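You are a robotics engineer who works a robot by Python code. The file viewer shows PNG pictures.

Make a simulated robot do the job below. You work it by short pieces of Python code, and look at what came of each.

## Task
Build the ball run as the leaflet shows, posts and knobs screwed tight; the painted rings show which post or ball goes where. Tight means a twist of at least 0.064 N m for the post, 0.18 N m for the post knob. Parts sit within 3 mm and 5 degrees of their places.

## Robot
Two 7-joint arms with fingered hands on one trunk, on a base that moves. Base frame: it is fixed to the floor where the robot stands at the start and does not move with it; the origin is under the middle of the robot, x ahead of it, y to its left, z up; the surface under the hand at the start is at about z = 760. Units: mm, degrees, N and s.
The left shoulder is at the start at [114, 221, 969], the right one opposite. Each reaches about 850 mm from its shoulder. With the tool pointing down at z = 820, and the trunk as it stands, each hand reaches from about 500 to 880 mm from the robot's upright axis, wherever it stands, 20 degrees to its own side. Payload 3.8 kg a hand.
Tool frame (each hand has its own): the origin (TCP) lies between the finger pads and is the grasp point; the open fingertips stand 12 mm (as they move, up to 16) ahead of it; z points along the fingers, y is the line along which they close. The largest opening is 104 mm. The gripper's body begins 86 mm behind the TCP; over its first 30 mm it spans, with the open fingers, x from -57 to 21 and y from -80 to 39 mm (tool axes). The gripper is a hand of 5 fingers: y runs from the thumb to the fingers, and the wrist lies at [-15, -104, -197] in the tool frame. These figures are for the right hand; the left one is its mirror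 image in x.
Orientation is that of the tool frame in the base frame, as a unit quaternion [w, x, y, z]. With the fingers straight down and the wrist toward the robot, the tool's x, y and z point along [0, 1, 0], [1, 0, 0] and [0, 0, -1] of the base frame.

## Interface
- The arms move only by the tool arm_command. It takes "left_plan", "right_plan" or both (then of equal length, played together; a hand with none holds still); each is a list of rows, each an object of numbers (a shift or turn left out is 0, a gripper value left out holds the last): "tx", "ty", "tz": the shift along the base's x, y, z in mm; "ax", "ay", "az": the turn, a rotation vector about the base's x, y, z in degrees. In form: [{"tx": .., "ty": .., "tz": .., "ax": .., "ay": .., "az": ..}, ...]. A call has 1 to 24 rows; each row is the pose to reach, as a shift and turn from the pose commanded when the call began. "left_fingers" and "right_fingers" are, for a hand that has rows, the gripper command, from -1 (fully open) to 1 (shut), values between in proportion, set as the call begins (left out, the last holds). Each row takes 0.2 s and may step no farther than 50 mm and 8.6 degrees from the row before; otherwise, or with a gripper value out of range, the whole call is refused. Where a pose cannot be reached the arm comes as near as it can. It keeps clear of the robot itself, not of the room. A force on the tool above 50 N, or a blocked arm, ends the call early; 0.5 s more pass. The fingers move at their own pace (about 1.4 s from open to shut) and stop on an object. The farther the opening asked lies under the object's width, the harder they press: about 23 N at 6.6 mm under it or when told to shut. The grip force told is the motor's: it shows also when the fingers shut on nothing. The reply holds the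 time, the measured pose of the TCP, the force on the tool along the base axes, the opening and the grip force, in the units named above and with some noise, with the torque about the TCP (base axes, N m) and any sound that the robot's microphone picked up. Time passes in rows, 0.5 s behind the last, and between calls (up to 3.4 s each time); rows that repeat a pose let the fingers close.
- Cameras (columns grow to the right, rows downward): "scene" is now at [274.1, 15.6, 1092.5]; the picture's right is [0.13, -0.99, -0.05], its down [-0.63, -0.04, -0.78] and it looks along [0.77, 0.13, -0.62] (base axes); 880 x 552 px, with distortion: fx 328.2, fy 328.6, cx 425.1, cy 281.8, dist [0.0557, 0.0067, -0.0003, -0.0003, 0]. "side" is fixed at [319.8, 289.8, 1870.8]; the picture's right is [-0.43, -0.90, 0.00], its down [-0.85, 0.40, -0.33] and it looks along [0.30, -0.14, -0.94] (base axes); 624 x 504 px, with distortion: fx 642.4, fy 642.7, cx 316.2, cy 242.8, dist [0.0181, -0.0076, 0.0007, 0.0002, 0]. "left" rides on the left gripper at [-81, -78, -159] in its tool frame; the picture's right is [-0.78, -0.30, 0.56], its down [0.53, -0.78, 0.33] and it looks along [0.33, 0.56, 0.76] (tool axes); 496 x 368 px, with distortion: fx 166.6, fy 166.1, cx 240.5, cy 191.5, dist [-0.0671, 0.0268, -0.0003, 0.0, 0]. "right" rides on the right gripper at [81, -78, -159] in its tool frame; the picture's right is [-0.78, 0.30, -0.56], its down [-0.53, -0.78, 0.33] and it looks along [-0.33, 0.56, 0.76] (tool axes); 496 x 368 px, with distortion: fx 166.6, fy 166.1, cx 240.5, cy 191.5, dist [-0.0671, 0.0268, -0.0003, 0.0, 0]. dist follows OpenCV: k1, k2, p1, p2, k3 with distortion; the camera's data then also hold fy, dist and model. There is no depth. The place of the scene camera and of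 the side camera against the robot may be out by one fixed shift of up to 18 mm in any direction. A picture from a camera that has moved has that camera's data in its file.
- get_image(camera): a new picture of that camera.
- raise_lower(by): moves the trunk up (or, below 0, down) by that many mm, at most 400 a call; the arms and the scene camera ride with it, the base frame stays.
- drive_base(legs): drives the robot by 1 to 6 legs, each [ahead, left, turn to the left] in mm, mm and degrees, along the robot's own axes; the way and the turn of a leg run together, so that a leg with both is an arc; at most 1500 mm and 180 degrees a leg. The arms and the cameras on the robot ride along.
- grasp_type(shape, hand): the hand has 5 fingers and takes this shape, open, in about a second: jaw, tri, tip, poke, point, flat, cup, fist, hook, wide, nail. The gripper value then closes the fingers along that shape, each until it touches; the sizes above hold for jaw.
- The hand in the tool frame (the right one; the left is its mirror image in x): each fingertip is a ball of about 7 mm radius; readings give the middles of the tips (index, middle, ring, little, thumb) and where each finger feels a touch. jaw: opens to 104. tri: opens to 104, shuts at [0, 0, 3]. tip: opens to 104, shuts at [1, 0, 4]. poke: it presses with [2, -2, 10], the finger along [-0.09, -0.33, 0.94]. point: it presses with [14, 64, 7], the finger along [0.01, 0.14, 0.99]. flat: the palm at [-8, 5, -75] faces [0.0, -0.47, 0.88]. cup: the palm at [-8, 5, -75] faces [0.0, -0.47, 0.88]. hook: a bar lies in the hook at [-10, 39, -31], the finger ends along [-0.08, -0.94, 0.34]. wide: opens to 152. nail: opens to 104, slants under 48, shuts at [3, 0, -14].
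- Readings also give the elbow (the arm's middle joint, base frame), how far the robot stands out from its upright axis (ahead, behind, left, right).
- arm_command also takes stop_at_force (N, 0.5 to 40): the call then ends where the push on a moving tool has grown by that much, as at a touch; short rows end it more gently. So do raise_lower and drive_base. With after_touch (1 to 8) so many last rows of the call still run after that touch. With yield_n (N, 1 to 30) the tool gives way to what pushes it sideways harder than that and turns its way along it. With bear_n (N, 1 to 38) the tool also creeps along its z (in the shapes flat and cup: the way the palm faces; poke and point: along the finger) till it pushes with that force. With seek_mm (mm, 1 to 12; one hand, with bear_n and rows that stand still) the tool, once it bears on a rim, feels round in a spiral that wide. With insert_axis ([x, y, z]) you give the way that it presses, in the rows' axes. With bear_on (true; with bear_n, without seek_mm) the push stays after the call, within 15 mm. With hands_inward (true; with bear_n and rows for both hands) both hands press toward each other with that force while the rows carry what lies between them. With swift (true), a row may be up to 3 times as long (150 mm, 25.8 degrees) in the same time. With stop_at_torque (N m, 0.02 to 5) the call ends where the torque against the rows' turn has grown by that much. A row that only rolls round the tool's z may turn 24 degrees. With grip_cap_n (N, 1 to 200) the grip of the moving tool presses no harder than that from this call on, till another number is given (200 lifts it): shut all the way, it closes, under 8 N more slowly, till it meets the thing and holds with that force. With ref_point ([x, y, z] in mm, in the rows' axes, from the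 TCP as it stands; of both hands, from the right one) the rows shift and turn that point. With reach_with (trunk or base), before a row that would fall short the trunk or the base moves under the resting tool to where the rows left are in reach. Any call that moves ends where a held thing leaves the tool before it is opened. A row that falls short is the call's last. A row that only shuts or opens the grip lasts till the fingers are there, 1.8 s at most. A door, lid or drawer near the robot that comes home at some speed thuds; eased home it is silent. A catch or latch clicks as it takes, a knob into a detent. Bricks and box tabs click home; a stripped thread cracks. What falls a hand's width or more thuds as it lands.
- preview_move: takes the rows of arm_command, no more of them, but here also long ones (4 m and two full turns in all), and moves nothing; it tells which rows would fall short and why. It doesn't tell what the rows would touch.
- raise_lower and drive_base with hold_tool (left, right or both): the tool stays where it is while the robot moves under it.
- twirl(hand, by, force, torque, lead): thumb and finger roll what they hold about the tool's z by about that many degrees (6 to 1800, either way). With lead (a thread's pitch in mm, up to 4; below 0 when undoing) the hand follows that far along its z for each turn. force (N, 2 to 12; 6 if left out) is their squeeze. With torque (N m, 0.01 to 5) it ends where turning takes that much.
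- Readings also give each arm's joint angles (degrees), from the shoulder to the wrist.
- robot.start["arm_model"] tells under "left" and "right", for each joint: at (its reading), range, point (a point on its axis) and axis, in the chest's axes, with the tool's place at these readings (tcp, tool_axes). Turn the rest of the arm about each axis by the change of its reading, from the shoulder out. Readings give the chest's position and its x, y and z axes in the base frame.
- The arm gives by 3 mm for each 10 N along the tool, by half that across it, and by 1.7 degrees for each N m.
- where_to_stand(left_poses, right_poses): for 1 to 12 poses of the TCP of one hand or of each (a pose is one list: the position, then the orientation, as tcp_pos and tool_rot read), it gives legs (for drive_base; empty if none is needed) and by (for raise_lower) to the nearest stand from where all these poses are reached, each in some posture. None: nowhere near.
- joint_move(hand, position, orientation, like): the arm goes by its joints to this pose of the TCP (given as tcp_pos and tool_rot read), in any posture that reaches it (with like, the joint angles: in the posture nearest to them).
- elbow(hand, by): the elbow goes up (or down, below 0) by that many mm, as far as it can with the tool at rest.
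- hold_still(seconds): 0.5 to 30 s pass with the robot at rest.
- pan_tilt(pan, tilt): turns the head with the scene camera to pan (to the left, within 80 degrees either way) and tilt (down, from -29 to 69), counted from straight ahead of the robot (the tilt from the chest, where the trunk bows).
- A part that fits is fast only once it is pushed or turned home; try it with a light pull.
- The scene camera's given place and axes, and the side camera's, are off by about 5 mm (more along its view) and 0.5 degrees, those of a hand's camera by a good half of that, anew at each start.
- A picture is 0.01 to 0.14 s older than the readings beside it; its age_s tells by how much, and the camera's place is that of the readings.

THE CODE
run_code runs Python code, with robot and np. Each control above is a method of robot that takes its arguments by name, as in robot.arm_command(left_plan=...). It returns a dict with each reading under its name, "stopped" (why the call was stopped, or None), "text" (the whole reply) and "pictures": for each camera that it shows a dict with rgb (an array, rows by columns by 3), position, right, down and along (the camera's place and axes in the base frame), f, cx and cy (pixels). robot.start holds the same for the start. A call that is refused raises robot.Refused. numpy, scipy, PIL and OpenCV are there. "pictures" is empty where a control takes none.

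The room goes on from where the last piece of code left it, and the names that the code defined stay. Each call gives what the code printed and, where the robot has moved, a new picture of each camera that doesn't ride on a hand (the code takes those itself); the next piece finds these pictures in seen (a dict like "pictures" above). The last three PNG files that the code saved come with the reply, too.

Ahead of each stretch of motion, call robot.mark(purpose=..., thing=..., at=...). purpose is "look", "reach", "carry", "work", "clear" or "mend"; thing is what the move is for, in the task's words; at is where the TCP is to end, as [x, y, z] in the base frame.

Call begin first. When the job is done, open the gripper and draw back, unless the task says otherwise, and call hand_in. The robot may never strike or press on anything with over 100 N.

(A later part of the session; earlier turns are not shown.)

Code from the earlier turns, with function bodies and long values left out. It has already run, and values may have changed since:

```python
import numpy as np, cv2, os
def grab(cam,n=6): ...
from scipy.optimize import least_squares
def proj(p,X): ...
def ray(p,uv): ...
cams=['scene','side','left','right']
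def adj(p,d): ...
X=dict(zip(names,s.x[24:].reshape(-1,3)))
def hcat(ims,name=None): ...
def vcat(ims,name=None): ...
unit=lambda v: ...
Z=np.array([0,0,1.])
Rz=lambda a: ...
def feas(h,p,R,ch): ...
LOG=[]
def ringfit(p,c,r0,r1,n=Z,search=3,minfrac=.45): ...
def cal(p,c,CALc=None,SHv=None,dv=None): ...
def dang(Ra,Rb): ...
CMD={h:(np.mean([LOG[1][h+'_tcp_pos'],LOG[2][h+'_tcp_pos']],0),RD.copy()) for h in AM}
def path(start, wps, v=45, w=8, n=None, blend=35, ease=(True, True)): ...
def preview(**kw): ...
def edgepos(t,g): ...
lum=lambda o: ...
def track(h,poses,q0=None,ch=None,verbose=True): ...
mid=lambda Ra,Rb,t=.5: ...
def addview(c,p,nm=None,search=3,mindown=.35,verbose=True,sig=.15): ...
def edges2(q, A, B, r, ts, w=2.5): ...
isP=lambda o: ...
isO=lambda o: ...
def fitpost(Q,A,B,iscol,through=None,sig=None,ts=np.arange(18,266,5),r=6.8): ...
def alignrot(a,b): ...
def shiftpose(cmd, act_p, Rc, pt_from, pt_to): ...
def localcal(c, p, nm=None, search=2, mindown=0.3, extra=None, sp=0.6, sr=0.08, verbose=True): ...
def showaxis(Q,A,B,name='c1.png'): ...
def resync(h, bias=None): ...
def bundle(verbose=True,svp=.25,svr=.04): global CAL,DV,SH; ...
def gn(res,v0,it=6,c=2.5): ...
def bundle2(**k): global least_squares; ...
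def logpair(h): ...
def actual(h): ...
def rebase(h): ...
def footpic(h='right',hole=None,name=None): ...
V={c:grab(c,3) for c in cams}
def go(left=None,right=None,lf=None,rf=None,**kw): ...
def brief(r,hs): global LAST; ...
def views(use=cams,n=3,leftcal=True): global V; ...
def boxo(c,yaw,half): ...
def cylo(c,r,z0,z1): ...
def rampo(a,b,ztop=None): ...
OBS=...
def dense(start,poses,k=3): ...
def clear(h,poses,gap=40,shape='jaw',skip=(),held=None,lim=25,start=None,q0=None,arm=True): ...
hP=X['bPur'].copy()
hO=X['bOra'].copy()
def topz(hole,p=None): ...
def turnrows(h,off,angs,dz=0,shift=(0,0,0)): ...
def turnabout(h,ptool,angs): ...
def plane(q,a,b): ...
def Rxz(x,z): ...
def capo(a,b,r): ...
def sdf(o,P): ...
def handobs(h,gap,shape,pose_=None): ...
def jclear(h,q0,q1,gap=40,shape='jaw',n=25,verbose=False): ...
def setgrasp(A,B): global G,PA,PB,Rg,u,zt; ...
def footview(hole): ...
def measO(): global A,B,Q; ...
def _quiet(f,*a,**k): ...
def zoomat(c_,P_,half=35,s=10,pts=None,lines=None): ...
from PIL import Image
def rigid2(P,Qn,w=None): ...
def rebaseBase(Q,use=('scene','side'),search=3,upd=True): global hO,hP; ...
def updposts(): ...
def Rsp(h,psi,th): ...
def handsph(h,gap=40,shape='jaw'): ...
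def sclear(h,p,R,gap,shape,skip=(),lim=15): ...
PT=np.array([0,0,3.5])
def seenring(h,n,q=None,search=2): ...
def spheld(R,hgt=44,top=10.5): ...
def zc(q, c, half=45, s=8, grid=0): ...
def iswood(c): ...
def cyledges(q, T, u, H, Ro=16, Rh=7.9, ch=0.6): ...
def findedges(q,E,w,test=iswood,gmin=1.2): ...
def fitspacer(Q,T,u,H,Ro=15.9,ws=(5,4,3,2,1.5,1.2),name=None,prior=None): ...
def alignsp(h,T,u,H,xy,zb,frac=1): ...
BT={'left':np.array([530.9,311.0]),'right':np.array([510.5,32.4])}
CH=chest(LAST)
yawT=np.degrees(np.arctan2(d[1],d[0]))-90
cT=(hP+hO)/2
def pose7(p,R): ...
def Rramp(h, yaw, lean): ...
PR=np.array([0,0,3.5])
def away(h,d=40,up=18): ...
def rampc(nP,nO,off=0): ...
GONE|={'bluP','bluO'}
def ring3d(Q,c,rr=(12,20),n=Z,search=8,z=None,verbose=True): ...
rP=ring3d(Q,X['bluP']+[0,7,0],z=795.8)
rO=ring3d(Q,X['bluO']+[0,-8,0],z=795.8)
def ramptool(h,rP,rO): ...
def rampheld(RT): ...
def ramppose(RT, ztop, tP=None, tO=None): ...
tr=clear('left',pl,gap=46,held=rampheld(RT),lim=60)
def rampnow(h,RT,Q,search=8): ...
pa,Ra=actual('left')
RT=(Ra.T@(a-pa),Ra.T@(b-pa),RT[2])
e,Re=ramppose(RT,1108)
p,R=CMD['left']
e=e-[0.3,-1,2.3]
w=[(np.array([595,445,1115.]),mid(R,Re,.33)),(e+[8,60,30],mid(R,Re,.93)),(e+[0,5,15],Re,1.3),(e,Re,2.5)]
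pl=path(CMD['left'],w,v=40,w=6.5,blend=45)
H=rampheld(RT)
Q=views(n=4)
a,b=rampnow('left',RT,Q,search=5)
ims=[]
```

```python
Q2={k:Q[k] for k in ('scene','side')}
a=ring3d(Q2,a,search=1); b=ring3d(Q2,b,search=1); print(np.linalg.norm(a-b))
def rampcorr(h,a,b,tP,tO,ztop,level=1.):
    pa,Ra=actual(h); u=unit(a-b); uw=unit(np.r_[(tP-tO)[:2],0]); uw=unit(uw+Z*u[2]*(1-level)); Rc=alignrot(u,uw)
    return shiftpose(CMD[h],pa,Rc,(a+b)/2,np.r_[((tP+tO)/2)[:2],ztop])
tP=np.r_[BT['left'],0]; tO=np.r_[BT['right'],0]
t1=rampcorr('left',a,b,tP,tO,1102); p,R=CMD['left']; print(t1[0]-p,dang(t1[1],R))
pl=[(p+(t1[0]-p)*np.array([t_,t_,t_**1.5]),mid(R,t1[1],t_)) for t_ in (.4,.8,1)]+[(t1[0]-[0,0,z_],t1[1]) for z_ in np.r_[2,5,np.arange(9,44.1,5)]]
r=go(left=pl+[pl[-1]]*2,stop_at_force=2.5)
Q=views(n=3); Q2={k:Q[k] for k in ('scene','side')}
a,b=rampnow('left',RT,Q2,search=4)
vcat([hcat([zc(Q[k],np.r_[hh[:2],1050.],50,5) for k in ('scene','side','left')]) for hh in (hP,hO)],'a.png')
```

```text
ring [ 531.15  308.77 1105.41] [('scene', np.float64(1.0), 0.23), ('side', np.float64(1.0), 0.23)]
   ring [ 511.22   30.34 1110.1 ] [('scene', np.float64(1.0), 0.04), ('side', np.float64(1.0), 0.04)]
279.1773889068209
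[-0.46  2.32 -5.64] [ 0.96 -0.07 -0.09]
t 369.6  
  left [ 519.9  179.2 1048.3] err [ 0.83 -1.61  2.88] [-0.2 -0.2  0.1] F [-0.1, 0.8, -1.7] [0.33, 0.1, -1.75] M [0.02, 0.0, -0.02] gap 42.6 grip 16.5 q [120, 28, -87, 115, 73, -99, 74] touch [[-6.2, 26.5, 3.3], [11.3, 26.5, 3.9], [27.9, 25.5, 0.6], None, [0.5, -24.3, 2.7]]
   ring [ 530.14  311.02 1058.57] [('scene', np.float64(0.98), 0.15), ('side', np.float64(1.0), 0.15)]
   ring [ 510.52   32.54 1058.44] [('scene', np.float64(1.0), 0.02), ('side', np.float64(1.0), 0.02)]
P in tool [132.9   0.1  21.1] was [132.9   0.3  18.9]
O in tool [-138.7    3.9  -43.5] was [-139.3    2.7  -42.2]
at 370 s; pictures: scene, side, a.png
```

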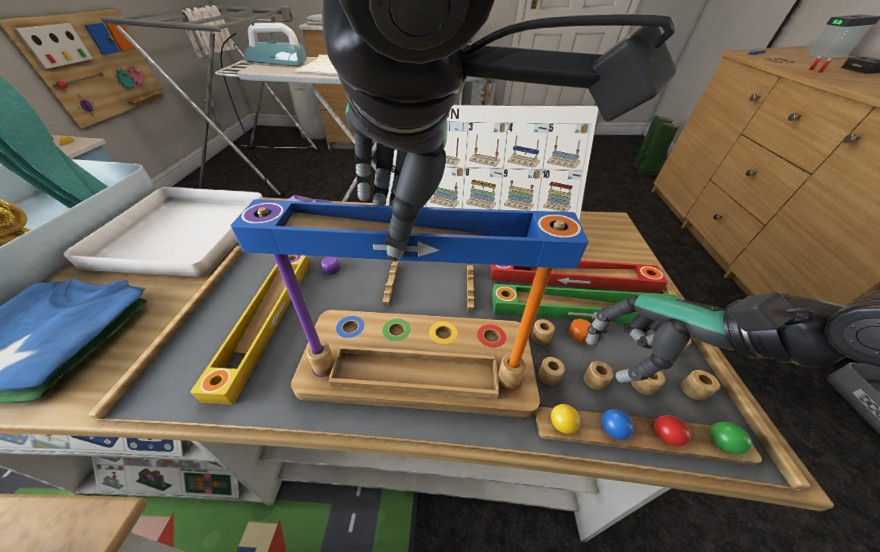

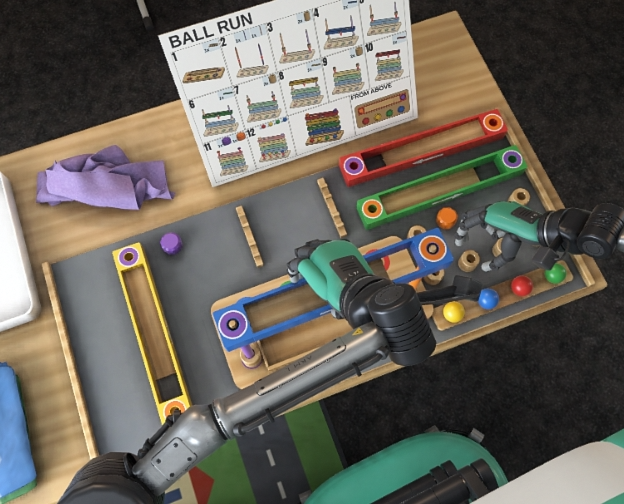

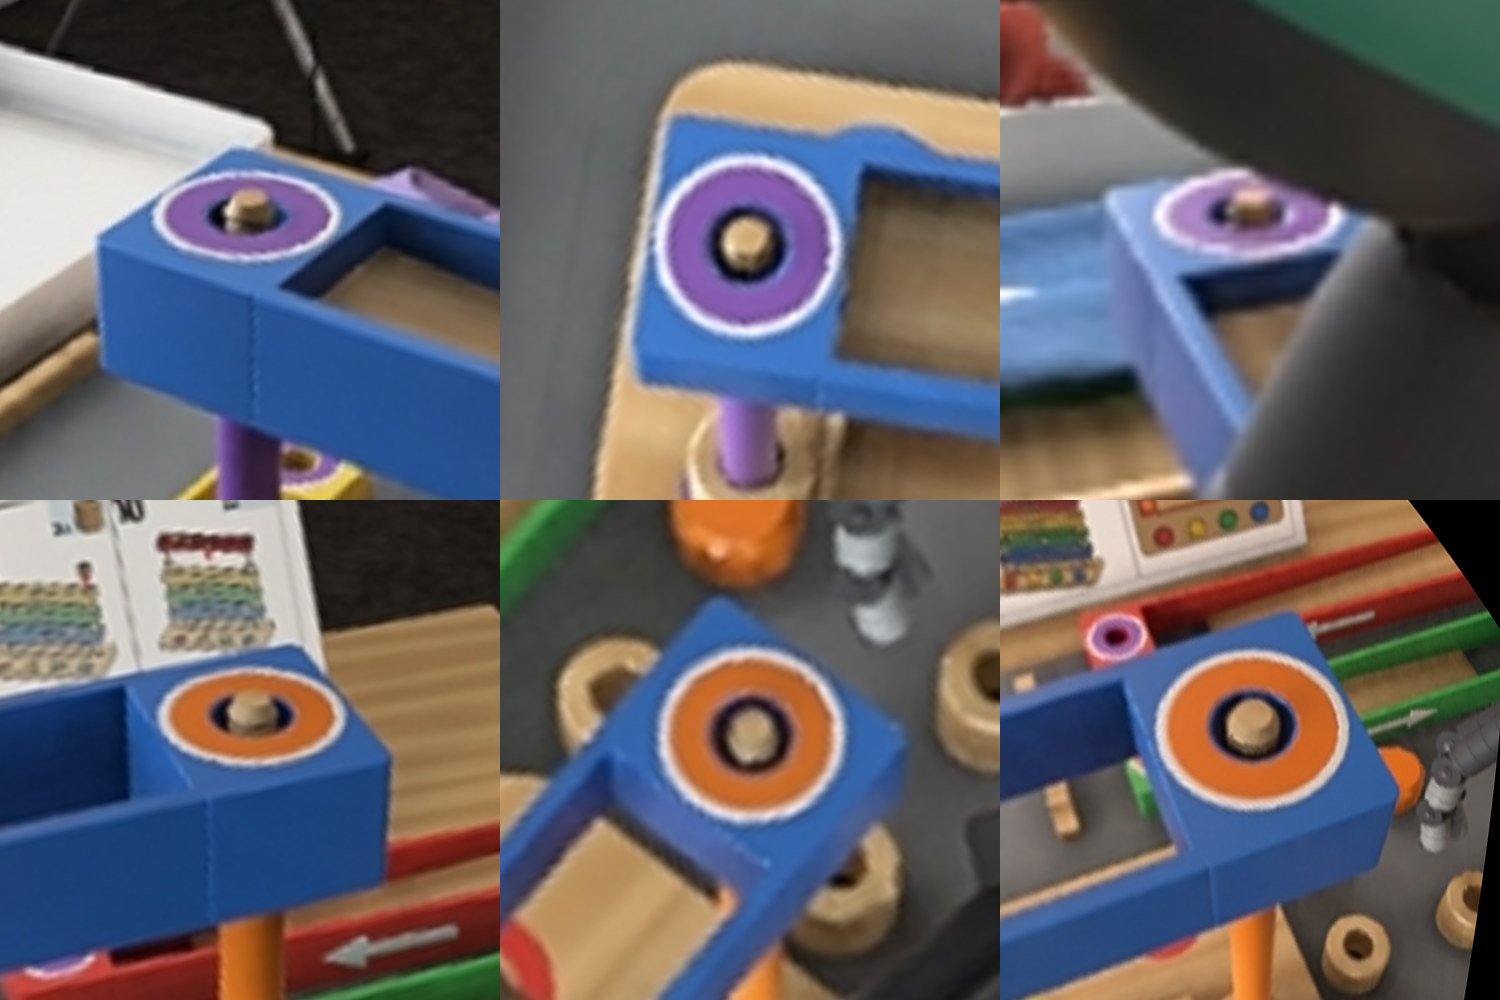

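```python
dz=1058.5-861.85
pl=[(CMD['left'][0]+np.r_[np.array([.5,.1])*min(1,t_*4),-dz*t_],CMD['left'][1]) for t_ in np.linspace(0,1,13)[1:]]
tr=clear('left',pl,gap=46,lim=70); preview(left=pl)
r=go(left=pl+[pl[-1]]*2,stop_at_force=3)
Q=views(n=3); Q2={k:Q[k] for k in ('scene','side')}
a,b=rampnow('left',RT,Q2,search=4)
vcat([hcat([zc(Q[k],np.r_[hh[:2],840.],50,5) for k in ('scene','side','left')]) for hh in (hP,hO)],'a.png')
```

```text
clear left {'tray': (34.0, 11, 0), 'base': (48.0, 11, 0), 'postO': (58.3, 11, 30)} nS 32 ('ikerr 0.0', [105, 26, -107, 119, 50, -87, 89])
PREVIEW ['every row is in reach']
t 378.1  
  left [520.6 178.3 853.3] err [ 1.03 -2.61  4.53] [-0.2 -0.2  0.1] F [-0.5, 0.1, -1.4] [0.22, 0.18, -1.39] M [-0.02, 0.0, -0.02] gap 42.4 grip 15.3 q [105, 26, -106, 118, 49, -87, 89] touch [[-6.9, 26.1, 3.7], [11.1, 24.8, 4.0], [26.9, 24.8, 0.3], None, [0.0, -24.8, 3.6]]
   ring [530.42 311.16 862.8 ] [('scene', np.float64(0.9), 0.09), ('side', np.float64(0.88), 0.09)]
   ring [511.1   31.91 860.04] [('side', np.float64(0.88), 0.0)]
P in tool [131.8   0.1  19.7] was [132.9   0.3  18.9]
O in tool [-141.     3.9  -42.6] was [-139.3    2.7  -42.2]
at 378 s; pictures: scene, side, a.png
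```

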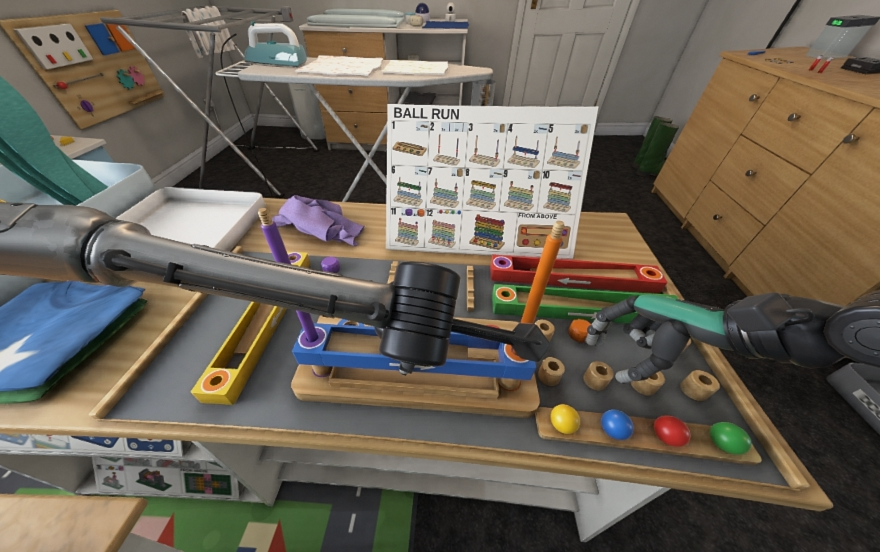

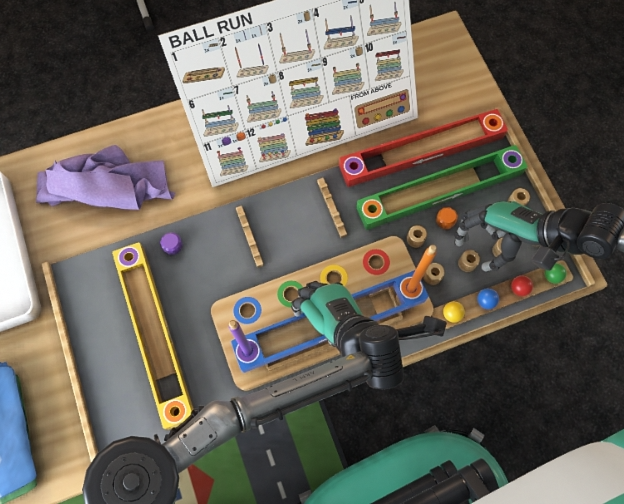

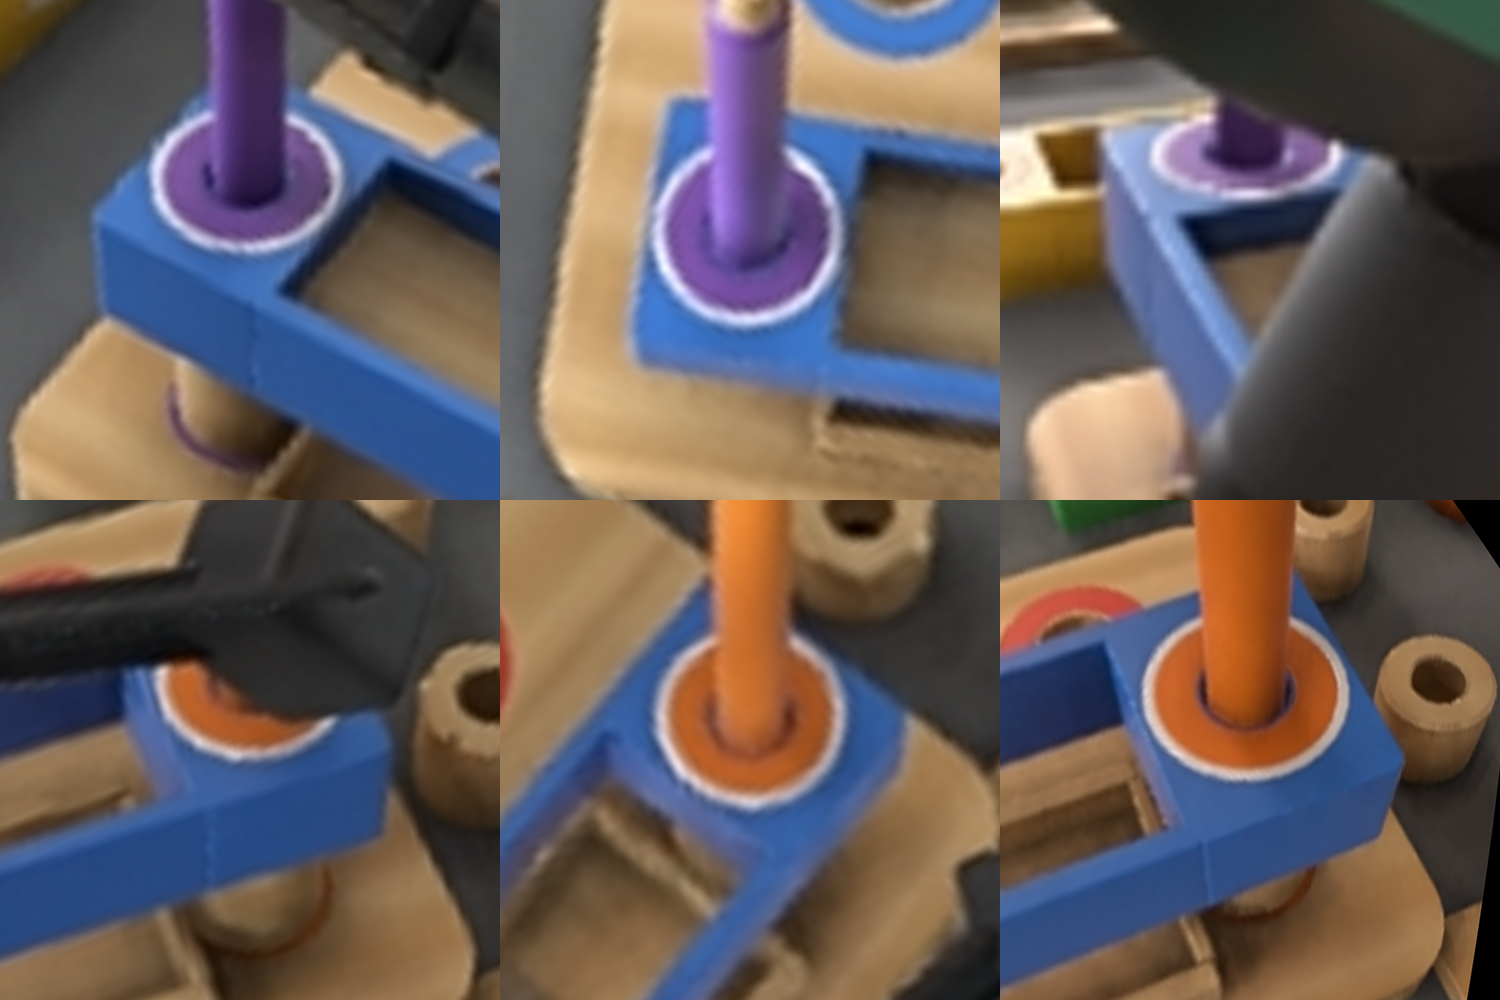

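```python
cG=rampc('grnP','grnO',0); d=X['grnO']-X['grnP']; yawG=np.degrees(np.arctan2(d[1],d[0]))-90; print(cG,yawG)
for lean in (0,-15,15):
    Rp=Rramp('right',yawG,lean); Rq=Rramp('right',yawT+180,lean)
    poses=[pose7(np.r_[cG[:2],784.5],Rp),pose7(np.r_[cT[:2],1097],Rq),pose7(np.r_[cT[:2],911],Rq)]
    r_=robot.where_to_stand(right_poses=poses); print(lean,r_['text'].replace('\n',' '))
    print('  here',[(lambda b:b and (int(b[0]),b[1].round().astype(int).tolist()))(feas('right',np.r_[cT[:2],z_],Rq,CH)) for z_ in (1097,1000,911)])
print([(r_['trunk travel left (down, up)'],r_['chest position'],r_['robot x, y, heading'],r_['chest axes'][0]) for r_ in LOG[::14]])
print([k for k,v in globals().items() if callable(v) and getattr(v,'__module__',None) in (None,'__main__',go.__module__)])
```

```text
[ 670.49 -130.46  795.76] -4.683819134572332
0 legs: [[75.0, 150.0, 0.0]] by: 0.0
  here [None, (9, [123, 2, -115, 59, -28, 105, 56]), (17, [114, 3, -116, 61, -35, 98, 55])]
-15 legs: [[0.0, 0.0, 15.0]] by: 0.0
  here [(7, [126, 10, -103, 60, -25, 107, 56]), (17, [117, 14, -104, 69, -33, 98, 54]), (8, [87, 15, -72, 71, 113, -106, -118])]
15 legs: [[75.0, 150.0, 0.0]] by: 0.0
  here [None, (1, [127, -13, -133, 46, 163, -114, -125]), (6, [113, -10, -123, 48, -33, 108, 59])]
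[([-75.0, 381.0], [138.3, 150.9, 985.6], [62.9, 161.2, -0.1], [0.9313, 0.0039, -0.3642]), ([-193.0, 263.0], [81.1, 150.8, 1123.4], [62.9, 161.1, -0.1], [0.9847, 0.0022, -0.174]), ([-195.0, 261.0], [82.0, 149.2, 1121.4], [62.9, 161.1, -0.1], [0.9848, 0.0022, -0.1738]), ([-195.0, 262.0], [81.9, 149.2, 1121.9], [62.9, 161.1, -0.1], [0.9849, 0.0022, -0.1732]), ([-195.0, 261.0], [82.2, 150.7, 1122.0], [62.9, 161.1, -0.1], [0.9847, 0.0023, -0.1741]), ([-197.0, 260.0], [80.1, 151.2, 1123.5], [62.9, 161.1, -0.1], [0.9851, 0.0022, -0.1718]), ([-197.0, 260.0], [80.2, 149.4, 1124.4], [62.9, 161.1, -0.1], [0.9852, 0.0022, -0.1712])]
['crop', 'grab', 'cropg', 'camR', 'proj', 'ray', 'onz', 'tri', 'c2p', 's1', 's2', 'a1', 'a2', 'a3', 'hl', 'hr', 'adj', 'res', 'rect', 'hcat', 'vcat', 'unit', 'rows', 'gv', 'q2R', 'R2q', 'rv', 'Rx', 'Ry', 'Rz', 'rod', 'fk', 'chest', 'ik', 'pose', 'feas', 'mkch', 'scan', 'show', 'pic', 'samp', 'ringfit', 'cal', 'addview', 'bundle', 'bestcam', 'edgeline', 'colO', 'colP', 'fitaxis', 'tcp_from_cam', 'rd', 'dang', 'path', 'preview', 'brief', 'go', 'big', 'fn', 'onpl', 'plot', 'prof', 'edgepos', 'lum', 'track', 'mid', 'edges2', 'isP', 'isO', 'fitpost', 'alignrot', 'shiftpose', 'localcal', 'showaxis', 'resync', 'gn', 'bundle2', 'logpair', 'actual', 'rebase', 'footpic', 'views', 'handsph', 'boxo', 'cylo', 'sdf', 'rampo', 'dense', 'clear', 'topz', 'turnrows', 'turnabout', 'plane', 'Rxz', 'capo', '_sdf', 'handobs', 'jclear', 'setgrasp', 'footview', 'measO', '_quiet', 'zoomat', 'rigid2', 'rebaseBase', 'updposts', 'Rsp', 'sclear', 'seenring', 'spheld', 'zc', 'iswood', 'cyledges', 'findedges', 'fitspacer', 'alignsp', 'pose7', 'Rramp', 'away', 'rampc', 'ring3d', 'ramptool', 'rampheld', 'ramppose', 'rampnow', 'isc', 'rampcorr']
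at 378 s; pictures: scene, side
```

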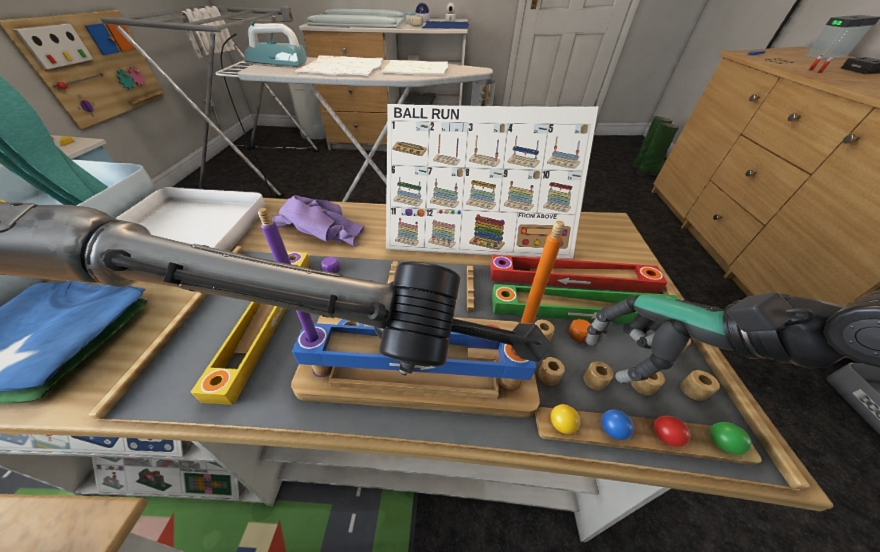

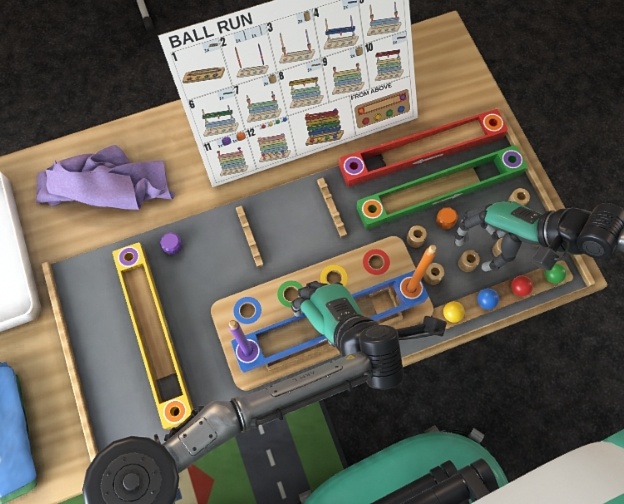

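```python
def greenpath(lean,zt=1097):
    Rp=Rramp('right',yawG,lean); p0=np.r_[cG[:2],784.5]; dy=yawT+180-yawG
    Rr=lambda f:Rz(dy*f)@Rp
    w=[(p0+[0,0,55],Rp,1.5),(np.array([620,-150,960.]),Rr(.17)),(np.array([560,-150,1080.]),Rr(.42)),(np.array([520,-60,1125.]),Rr(.68)),(np.r_[cT[:2]+[0,-70],1125],Rr(.94)),(np.r_[cT[:2],zt+15],Rr(1)),(np.r_[cT[:2],zt],Rr(1),2)]
    return (p0,Rp),path((p0,Rp),w,v=42,w=7.5,blend=45),[(np.r_[cT[:2],z_],Rr(1)) for z_ in np.linspace(zt,911,6)[1:]]
for lean in (-15,-19):
    s,ps,dn=greenpath(lean); pre=path(CMD['right'],[(s[0]+[0,0,60],s[1]),s],n=4)
    tr=track('right',pre+ps+dn,ch=CH,verbose=False); print(lean,len(ps),max(t_[1] for t_ in tr),max(t_[2] for t_ in tr)); print([t_[0].round().astype(int).tolist() for t_ in tr[3::4]],tr[-6][0].round(),tr[-1][0].round(),tr[-1][3][3].round())
    idx=np.linspace(0,len(ps)-1,15).round().astype(int)
    preview(right=pre+[ps[i] for i in idx]+dn)
```

```text
-15 29 7.589181861259641e-13 8.13025752902808e-14
[[68, 50, -70, 93, 32, -71, 48], [75, 60, -65, 104, 46, -73, 33], [81, 73, -57, 111, 77, -68, -4], [86, 75, -50, 104, 104, -79, -39], [91, 65, -48, 98, 117, -94, -59], [96, 51, -50, 90, 125, -106, -73], [103, 31, -58, 78, 128, -114, -90], [115, 11, -81, 59, 138, -114, -114], [103, 15, -84, 70, 130, -104, -119]] [ 114.   11.  -80.   60.  138. -113. -115.] [  97.   16.  -87.   71.  125.  -99. -123.] [ 409. -123. 1100.]
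PREVIEW ['right hand would fall short: row 22, 23, 24 (row 22: the arm would meet the other arm; short by 34.0 mm and 0.0 degrees; another posture of the arm reaches the last pose; with reach_with the robot looks for a place from which the rows are in reach)']
-19 29 7.279509460923746e-13 6.805895126384488e-14
[[69, 49, -71, 93, 29, -74, 48], [75, 58, -66, 105, 42, -76, 34], [81, 74, -58, 113, 72, -68, -3], [86, 77, -51, 108, 102, -75, -40], [90, 68, -48, 101, 117, -90, -61], [95, 54, -49, 93, 125, -103, -76], [100, 33, -55, 80, 128, -112, -91], [109, 12, -72, 62, 133, -114, -113], [98, 17, -77, 72, 126, -104, -118]] [ 109.   12.  -72.   62.  133. -113. -113.] [  92.   18.  -80.   73.  121.  -99. -123.] [ 405. -133. 1080.]
PREVIEW ['right hand would fall short: row 22, 23, 24 (row 22: the arm would meet the other arm; short by 35.0 mm and 0.0 degrees; another posture of the arm reaches the last pose; with reach_with the robot looks for a place from which the rows are in reach)']
at 378 s; pictures: scene, side
```

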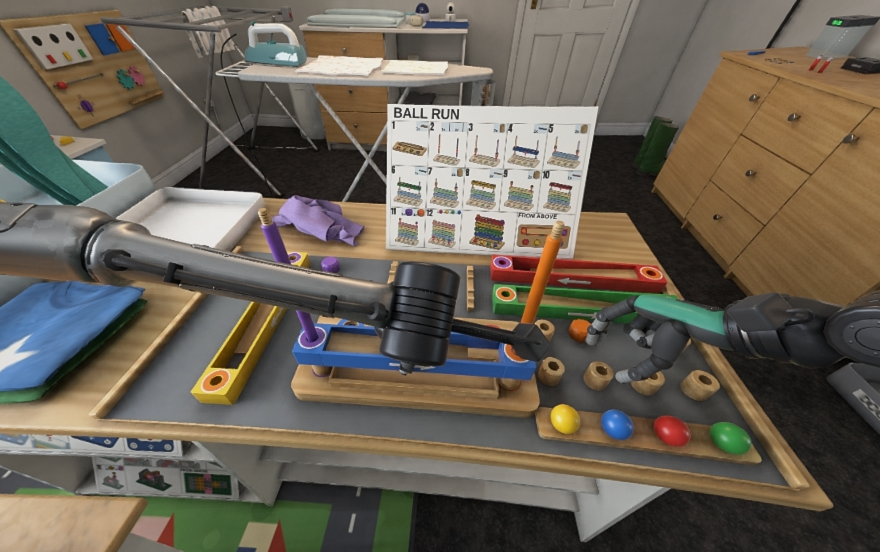

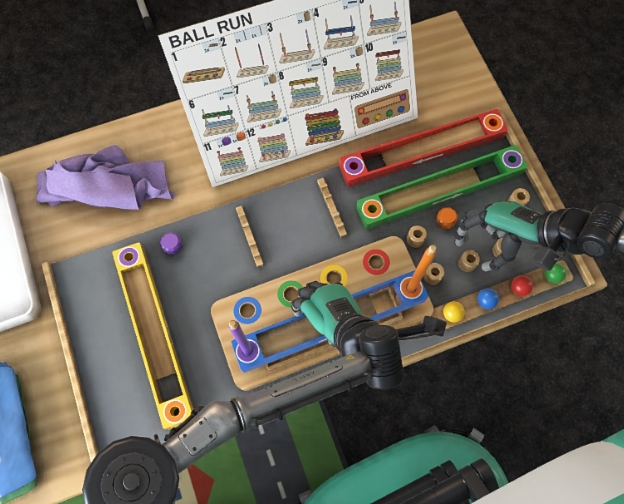

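```python
OBS['blue']=rampo(np.r_[hP[:2],861.85],np.r_[hO[:2],861.85])
cY=rampc('yelP','yelO',8); d=X['yelP']-X['yelO']; yawY=np.degrees(np.arctan2(d[1],d[0]))-90
RY=Rramp('left',yawY,-8); hovY=np.r_[cY[:2],781.]-RY@PR+[0,0,62]
print((lambda b:b and (int(b[0]),b[1].round()))(feas('left',hovY-[0,0,62],RY,CH)),sclear('left',hovY-[0,0,62],RY,62,'jaw',['yellow'],lim=30))
p,R=CMD['left']; p0=(p-[0,0,1.5],R)
w=[(p+[0,0,45],R,1.6),(np.array([530,200,1060.]),mid(R,RY,.1)),(np.array([560,290,1135.]),mid(R,RY,.4)),(np.array([620,410,1080.]),mid(R,RY,.75)),(hovY+[-3,0,70],RY),(hovY,RY)]
pl=path(p0,w,v=45,blend=50); print(len(pl))
tr=clear('left',pl,gap=66,lim=60,start=p0); print([t_[0].round().astype(int).tolist() for t_ in tr[::3]]); preview(left=pl)
def spdown(n,h='right',zc_=787.,n_=6):
    c=seenring(h,n); print(n,'seen',None if c is None else (c-X[n]).round(2)); c=X[n] if c is None else c
    pa,Ra=actual(h); p,R=CMD[h]; tgt=np.r_[c[:2],zc_]-R@PT; d=tgt-pa; print('d',d,sclear(h,tgt,R,45,'tri',[n],lim=12))
    return path(CMD[h],[(p+d*[1,1,.45],R),(p+d,R,1.6)],v=16,n=n_,blend=10)
pr=spdown('sC')
```

```text
(41, array([ 78.,  48., -77.,  57., 118., -73., -98.])) {'table': (6.4, 0)}
20
clear left {'blue': (6.4, 0, 0), 'tray': (38.5, 0, 0), 'yellow': (41.1, 19, 0), 'postP': (45.7, 8, 22), 'base': (51.5, 0, 0), 'postO': (58.3, 0, 30)} nS 32 ('ikerr 0.0', [84, 51, -76, 63, 118, -77, -92])
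[[106, 27, -105, 119, 51, -88, 88], [115, 32, -95, 121, 64, -90, 76], [123, 42, -85, 117, 78, -87, 50], [120, 55, -78, 108, 94, -80, 8], [110, 61, -75, 91, 109, -78, -37], [97, 58, -76, 77, 117, -80, -70], [86, 52, -77, 64, 118, -78, -91]]
PREVIEW ['every row is in reach']
sC seen [-1.03  0.19  0.  ]
d [ -0.26  -1.06 -42.77] {'table': (9.7, 4)}
at 378 s; pictures: scene, side
```

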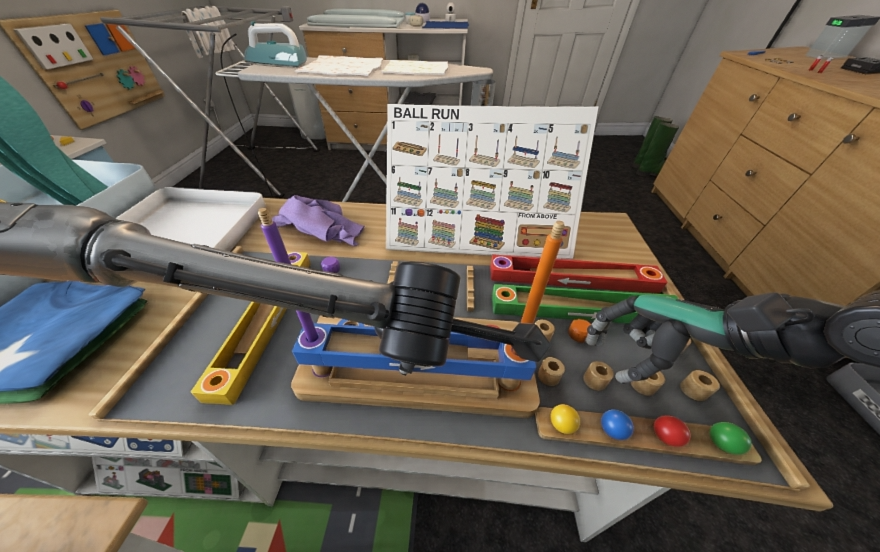

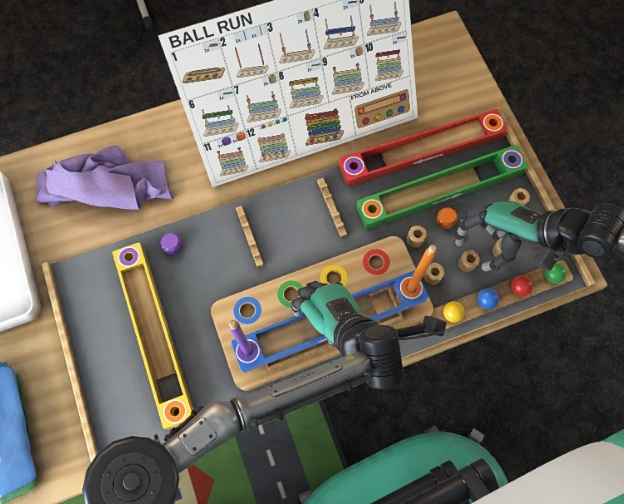

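```python
robot.mark(purpose='clear',thing='blue ramp',at=[float(v) for v in p0[0]])
r=go(left=[p0]*3,lf=66)
robot.mark(purpose='reach',thing='short spacer',at=[float(v) for v in pr[-1][0]])
r=go(left=pl+[pl[-1]],right=[CMD['right']]*(len(pl)-7)+pr)
Q=views(n=6); Q2={k:Q[k] for k in ('scene','side')}
rebaseBase(Q); a=ring3d(Q2,np.r_[hP[:2],862],search=2); b=ring3d(Q2,np.r_[hO[:2],862],search=2)
def spcheck(n,h='right',zc_=787.):
    pa,Ra=actual(h); c=seenring(h,n); print(n,'axis in tool',None if c is None else (Ra.T@(np.r_[c[:2],zc_]-pa)).round(2))
spcheck('sC')
Image.fromarray(V['right']['rgb'][130:290,150:330]).resize((900,800),Image.BICUBIC).save('c.png')
print(OBS['leaflet'])
```

```text
t 379.2  
  left [520.4 180.  851.1] err [ 0.83 -0.91  3.83] [-0.1 -0.1  0.1] F [0.1, 0.4, -0.2] [0.48, 0.0, 0.53] M [0.0, 0.0, 0.03] gap 65.5 grip 0.0 q [104, 26, -106, 118, 49, -87, 89] touch 
t 383.7  
  left [651.  443.3 849.9] err [-0.92 -1.32  3.43] [-0.   0.1  0. ] F [0.4, 0.3, 0.5]  M [0.01, -0.01, 0.01] gap 68.5 grip 0.1 q [85, 51, -77, 62, 119, -77, -92] touch 
  right [ 525.2 -104.8  790.8] err [0.84 0.7  1.37] [-0.2 -0.1 -0.1] F [0.4, 0.3, 0.1]  M [0.02, -0.01, 0.01] gap 44.6 grip 0.1 q [54, 84, -68, 115, 87, -28, 21] touch 
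   bRed side [0.06 0.02] 1.0;   bYel side [0.02 0.05] 1.0;   bGrn side [0.08 0.06] 1.0;   bBlu side [ 0.07 -0.03] 1.0;
 base turn -0.01 hP [0.08 0.04 0.  ] hO [0.04 0.04 0.  ]
   ring [530.64 311.19 862.55] [('scene', np.float64(0.9), 0.08), ('side', np.float64(0.88), 0.08)]
   ring [510.8   32.59 862.92] [('scene', np.float64(0.88), 0.09), ('side', np.float64(0.88), 0.09)]
sC axis in tool [0.36 0.12 4.13]
('box', array([918.06,  33.51, 890.43]), array([[-0.07,  0.49, -0.87],
       [-1.  , -0.04,  0.06],
       [-0.  ,  0.87,  0.49]]), array([212., 152.,   4.]))
at 384 s; pictures: scene, side, c.png
```

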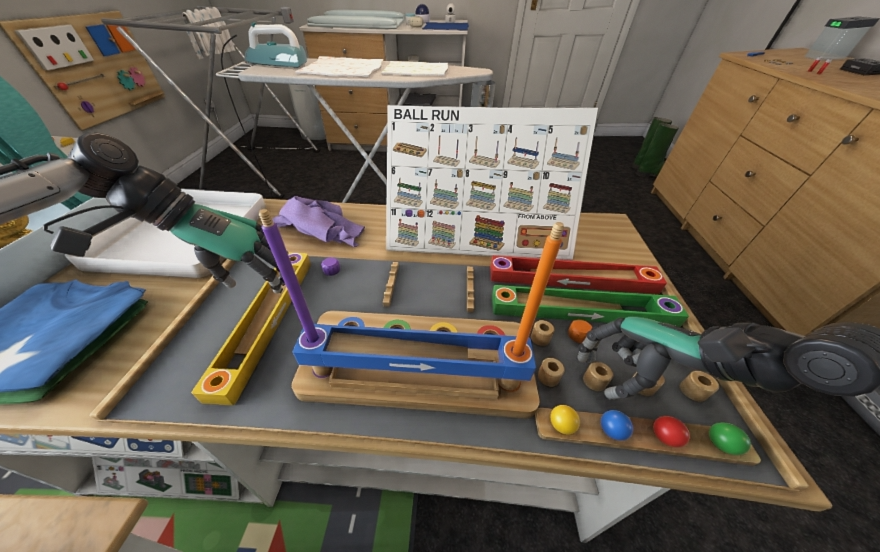

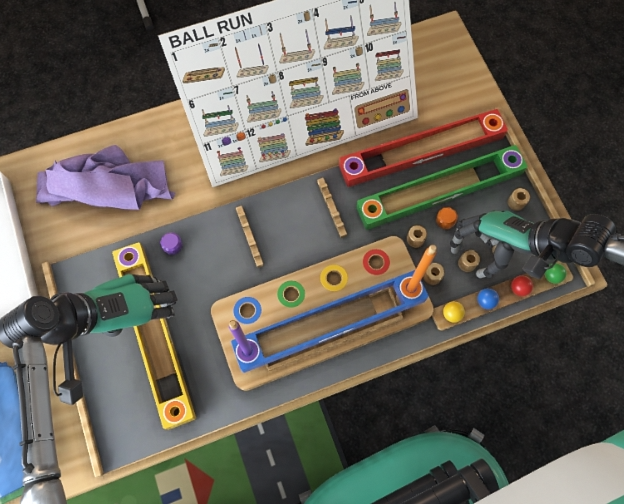

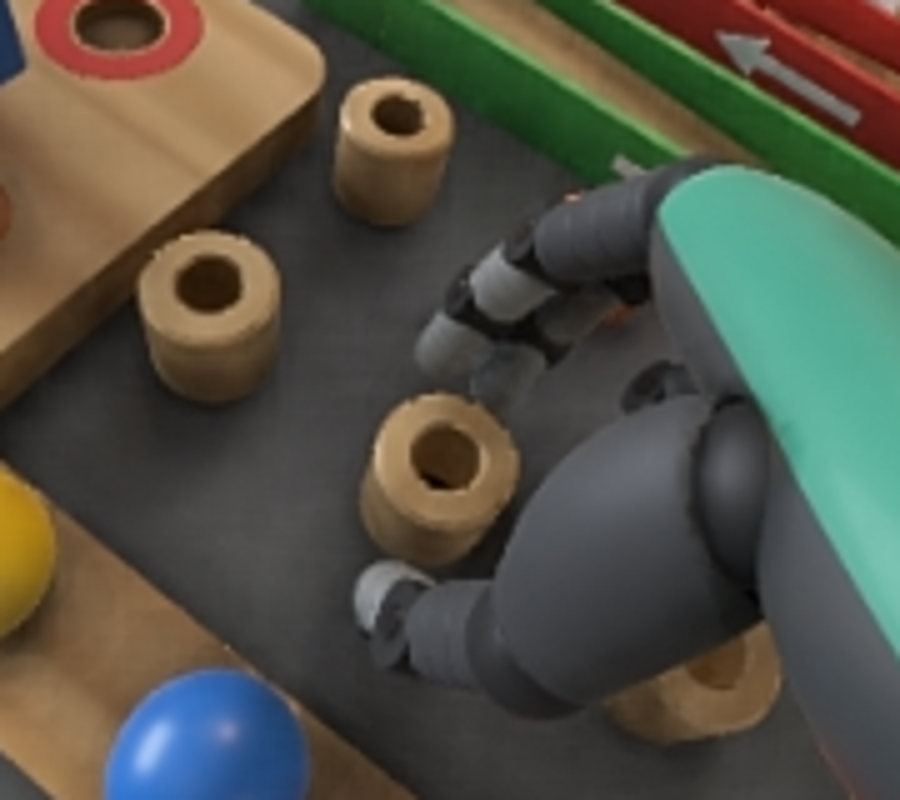

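```python
# keep the scene camera tied to static features, as the marker rings get used up
REF=dict(Q['scene']); g=cv2.cvtColor(REF['rgb'],cv2.COLOR_RGB2GRAY); REFP=[];REFU=[]
def addreg(box,fn_,k):
    m=np.zeros_like(g); m[box[1]:box[3],box[0]:box[2]]=255
    u=cv2.goodFeaturesToTrack(g,k,.02,9,mask=m).reshape(-1,2)
    for uv in u: REFU.append(uv); REFP.append(fn_(ray(REF,uv)[0]))
o_=REF['position']; Lf=OBS['leaflet']
pz=lambda z:(lambda d:o_+d*(z-o_[2])/d[2])
addreg((392,112,535,248),lambda d:o_+d*((Lf[1]-o_)@Lf[2][:,2])/(d@Lf[2][:,2]),30)
addreg((380,258,480,312),pz(778),10); addreg((290,196,365,248),pz(780),6); addreg((85,400,130,430),pz(768),4); addreg((770,460,835,512),pz(768),5); addreg((0,300,120,405),pz(780),6)
addreg((240,15,520,100),lambda d:o_+d*2000,14); addreg((640,30,875,280),lambda d:o_+d*1700,10); addreg((5,15,150,120),lambda d:o_+d*2200,8); addreg((70,445,300,495),pz(500),6)
REFU=np.array(REFU,np.float32);REFP=np.array(REFP); REFG=g
def scenecal(p,verbose=False):
    q=cal(p,'scene'); g=cv2.cvtColor(p['rgb'],cv2.COLOR_RGB2GRAY); u0=proj(q,REFP).astype(np.float32)
    u,st,er=cv2.calcOpticalFlowPyrLK(REFG,g,REFU.reshape(-1,1,2),u0.reshape(-1,1,2).copy(),winSize=(15,15),maxLevel=1,flags=cv2.OPTFLOW_USE_INITIAL_FLOW)
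    u=u.reshape(-1,2); ok=(st.ravel()>0)&(er.ravel()<9)&(np.linalg.norm(u-u0,axis=1)<4)
    if ok.sum()<15: print('scenecal: few',ok.sum()); return q
    f=least_squares(lambda d:np.r_[((proj(adj(q,d),REFP[ok])-u[ok])/.1).ravel(),d[:3]/2,d[3:]/.3],np.zeros(6),loss='cauchy')
    if verbose: print(' scenecal',ok.sum(),f.x.round(2),np.median(np.abs(f.fun)).round(2))
    return adj(q,f.x)
def views(use=cams,n=3):
    global V
    V={c:grab(c,n) for c in use}
    return {c:(scenecal(V[c]) if c=='scene' else adj(cal(V[c],c),DV[1]) if c=='side' else cal(V[c],c)) for c in use}
q=scenecal(grab('scene',3),True); print(len(REFP),q['position']-REF['position'])
def spcarry(hh,psi,h='right',zb=1076,H=31,via=None):
    p,R=CMD[h]; Re=Rsp(h,psi,22); e=np.r_[hh[:2],zb+H-10.]-Re@PT-[0,-.5,1.5]; dirv=unit((p-e)*[1,1,0])
    if via is None: w=[(p+[0,0,45],R,1.5),(e+dirv*70+[0,0,-15],mid(R,Re,.8)),(e+dirv*20+[0,0,16],Re,1.3),(e,Re,2)]
    else: w=[(p+[0,0,45],R,1.5)]+[(np.array(v_,float),mid(R,Re,t_)) for v_,t_ in via]+[(e+dirv*30+[0,0,20],Re,1.2),(e,Re,2)]
    ps=path(CMD[h],w,v=44,blend=35); clear(h,ps,gap=27,shape='tri',held=spheld(R,H),lim=45); preview(**{h:ps}); print(len(ps)); return ps
OBS.pop('sC'); OBS['lhand']=handobs('left',68,'jaw')
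pr=spcarry(hP,15,via=[((520,-75,1080),.4),((520,10,1160),.6),((525,170,1150),.9)])
```

```text
scenecal 98 [-0.04 -0.03 -0.04  0.   -0.    0.01] 0.03
98 [ 0. -0. -0.]
clear right {'table': (-0.8, 0, 33), 'postP': (7.0, 19, 33), 'sD': (22.5, 0, 13), 'ballB': (23.6, 0, 23), 'ballR': (27.8, 0, 24), 'kO': (31.0, 0, 5), 'sB': (34.4, 0, 0)} nS 34 ('ikerr 0.0', [106, 12, -70, 97, 70, -80, 77])
PREVIEW ['every row is in reach']
20
at 384 s; pictures: scene, side
```

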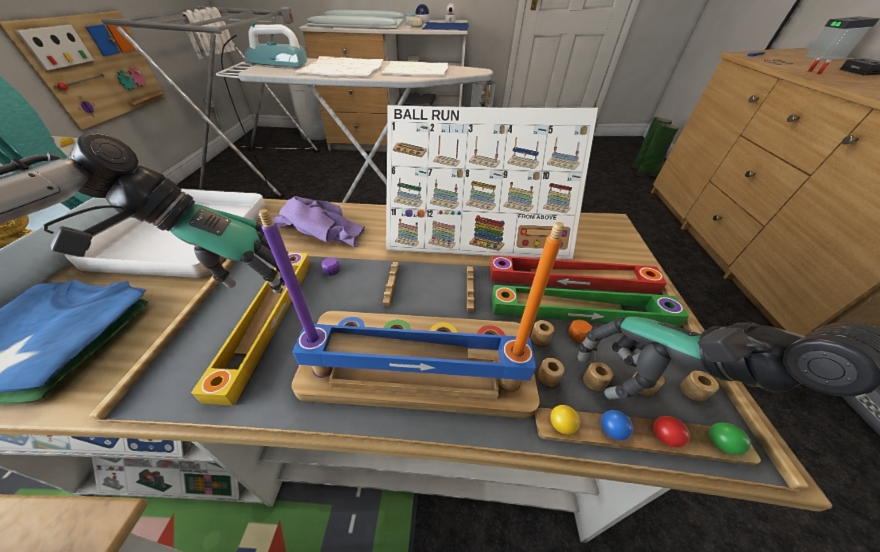

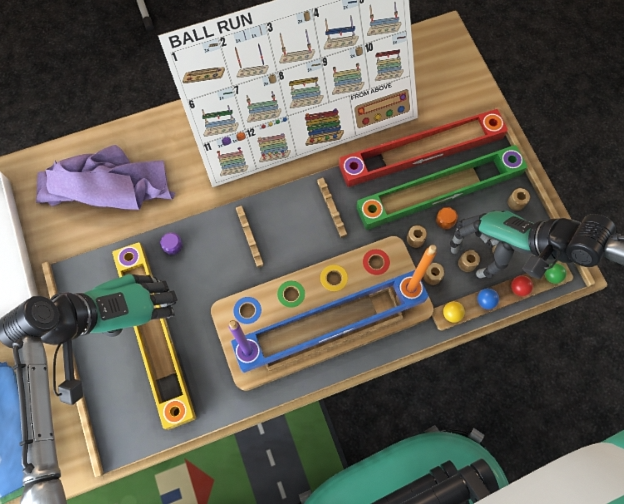

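```python
def spgrip(h='right',gap=23.3):
    r=go(**{h:[CMD[h]]*3,h[0]+'f':gap}); t=r.get(h+'_touch') or []
    return r[h+'_grip_force']>2.5 and t and t[4] is not None and t[0] is not None and t[1] is not None
def spmeasure(hh,h='right',H=31,top=10,name='a.png'):
    global Q
    Q=views(('scene','side',h),n=4); pa,Ra=actual(h); ims=[]
    T,u=fitspacer(Q,pa+Ra@PT+Z*top,Z,H,name=ims)
    A,B=fitpost(Q,hh+0,hh+[0,0,258],isP if hh is hP else isO,through=(hh,.5))
    print('bottom-post',(T-u*H-B).round(2),'in tool',(Ra.T@(T-pa)).round(1),(Ra.T@u).round(3)); ims[0].save(name); return T,u,B
robot.mark(purpose='reach',thing='short spacer',at=[float(v) for v in CMD['right'][0]])
if spgrip():
    robot.mark(purpose='carry',thing='short spacer to the purple post',at=[float(v) for v in pr[-1][0]])
    r=go(right=pr+[pr[-1]]); T,u,B=spmeasure(hP)
```

```text
t 385.4  
  right [ 525.4 -104.8  791.2] err [1.04 0.7  1.77] [-0.2 -0.1 -0.1] F [0.4, 0.2, 0.2] [0.08, 0.1, 0.1] M [-0.02, -0.02, 0.02] gap 26.3 grip 6.3 q [54, 84, -68, 115, 87, -28, 21] touch [[5.1, 15.2, 2.1], [-7.7, 14.5, 4.0], None, None, [0.1, -14.9, 2.7]]
t 390.9  
  right [ 530.6  310.7 1100.2] err [-0.97  0.73  1.45] [-0.2  0.2 -0.1] F [-0.4, -0.2, 0.8]  M [-0.01, 0.04, 0.0] gap 25.5 grip 3.0 q [104, 12, -68, 96, 68, -81, 76] touch [None, [-9.6, 12.9, 4.5], None, None, [-1.7, -14.9, 2.8]]
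  n {'scene': (31, 0.09), 'side': (28, 0.32), 'right': (42, 0.2)} dr [0.06 0.06] top [ 533.83  308.57 1104.56] lean [ 4.2 -3.2]
  scene 33 t 88.0 253.0 res [-0.32 -0.04  0.14] r 6.92
  right 13 t 53.0 203.0 res [-0.31  0.11  0.16] r 7.15
  sd [0.69 0.42 0.94 0.45] A [531.02 310.9  787.85] B [ 532.85  312.11 1045.86] lean [0.41 0.27]
bottom-post [-1.31 -1.83 27.84] in tool [ 0.5  1.  -5.3] [ 0.31  0.05 -0.95]
at 391 s; pictures: scene, side, a.png
```

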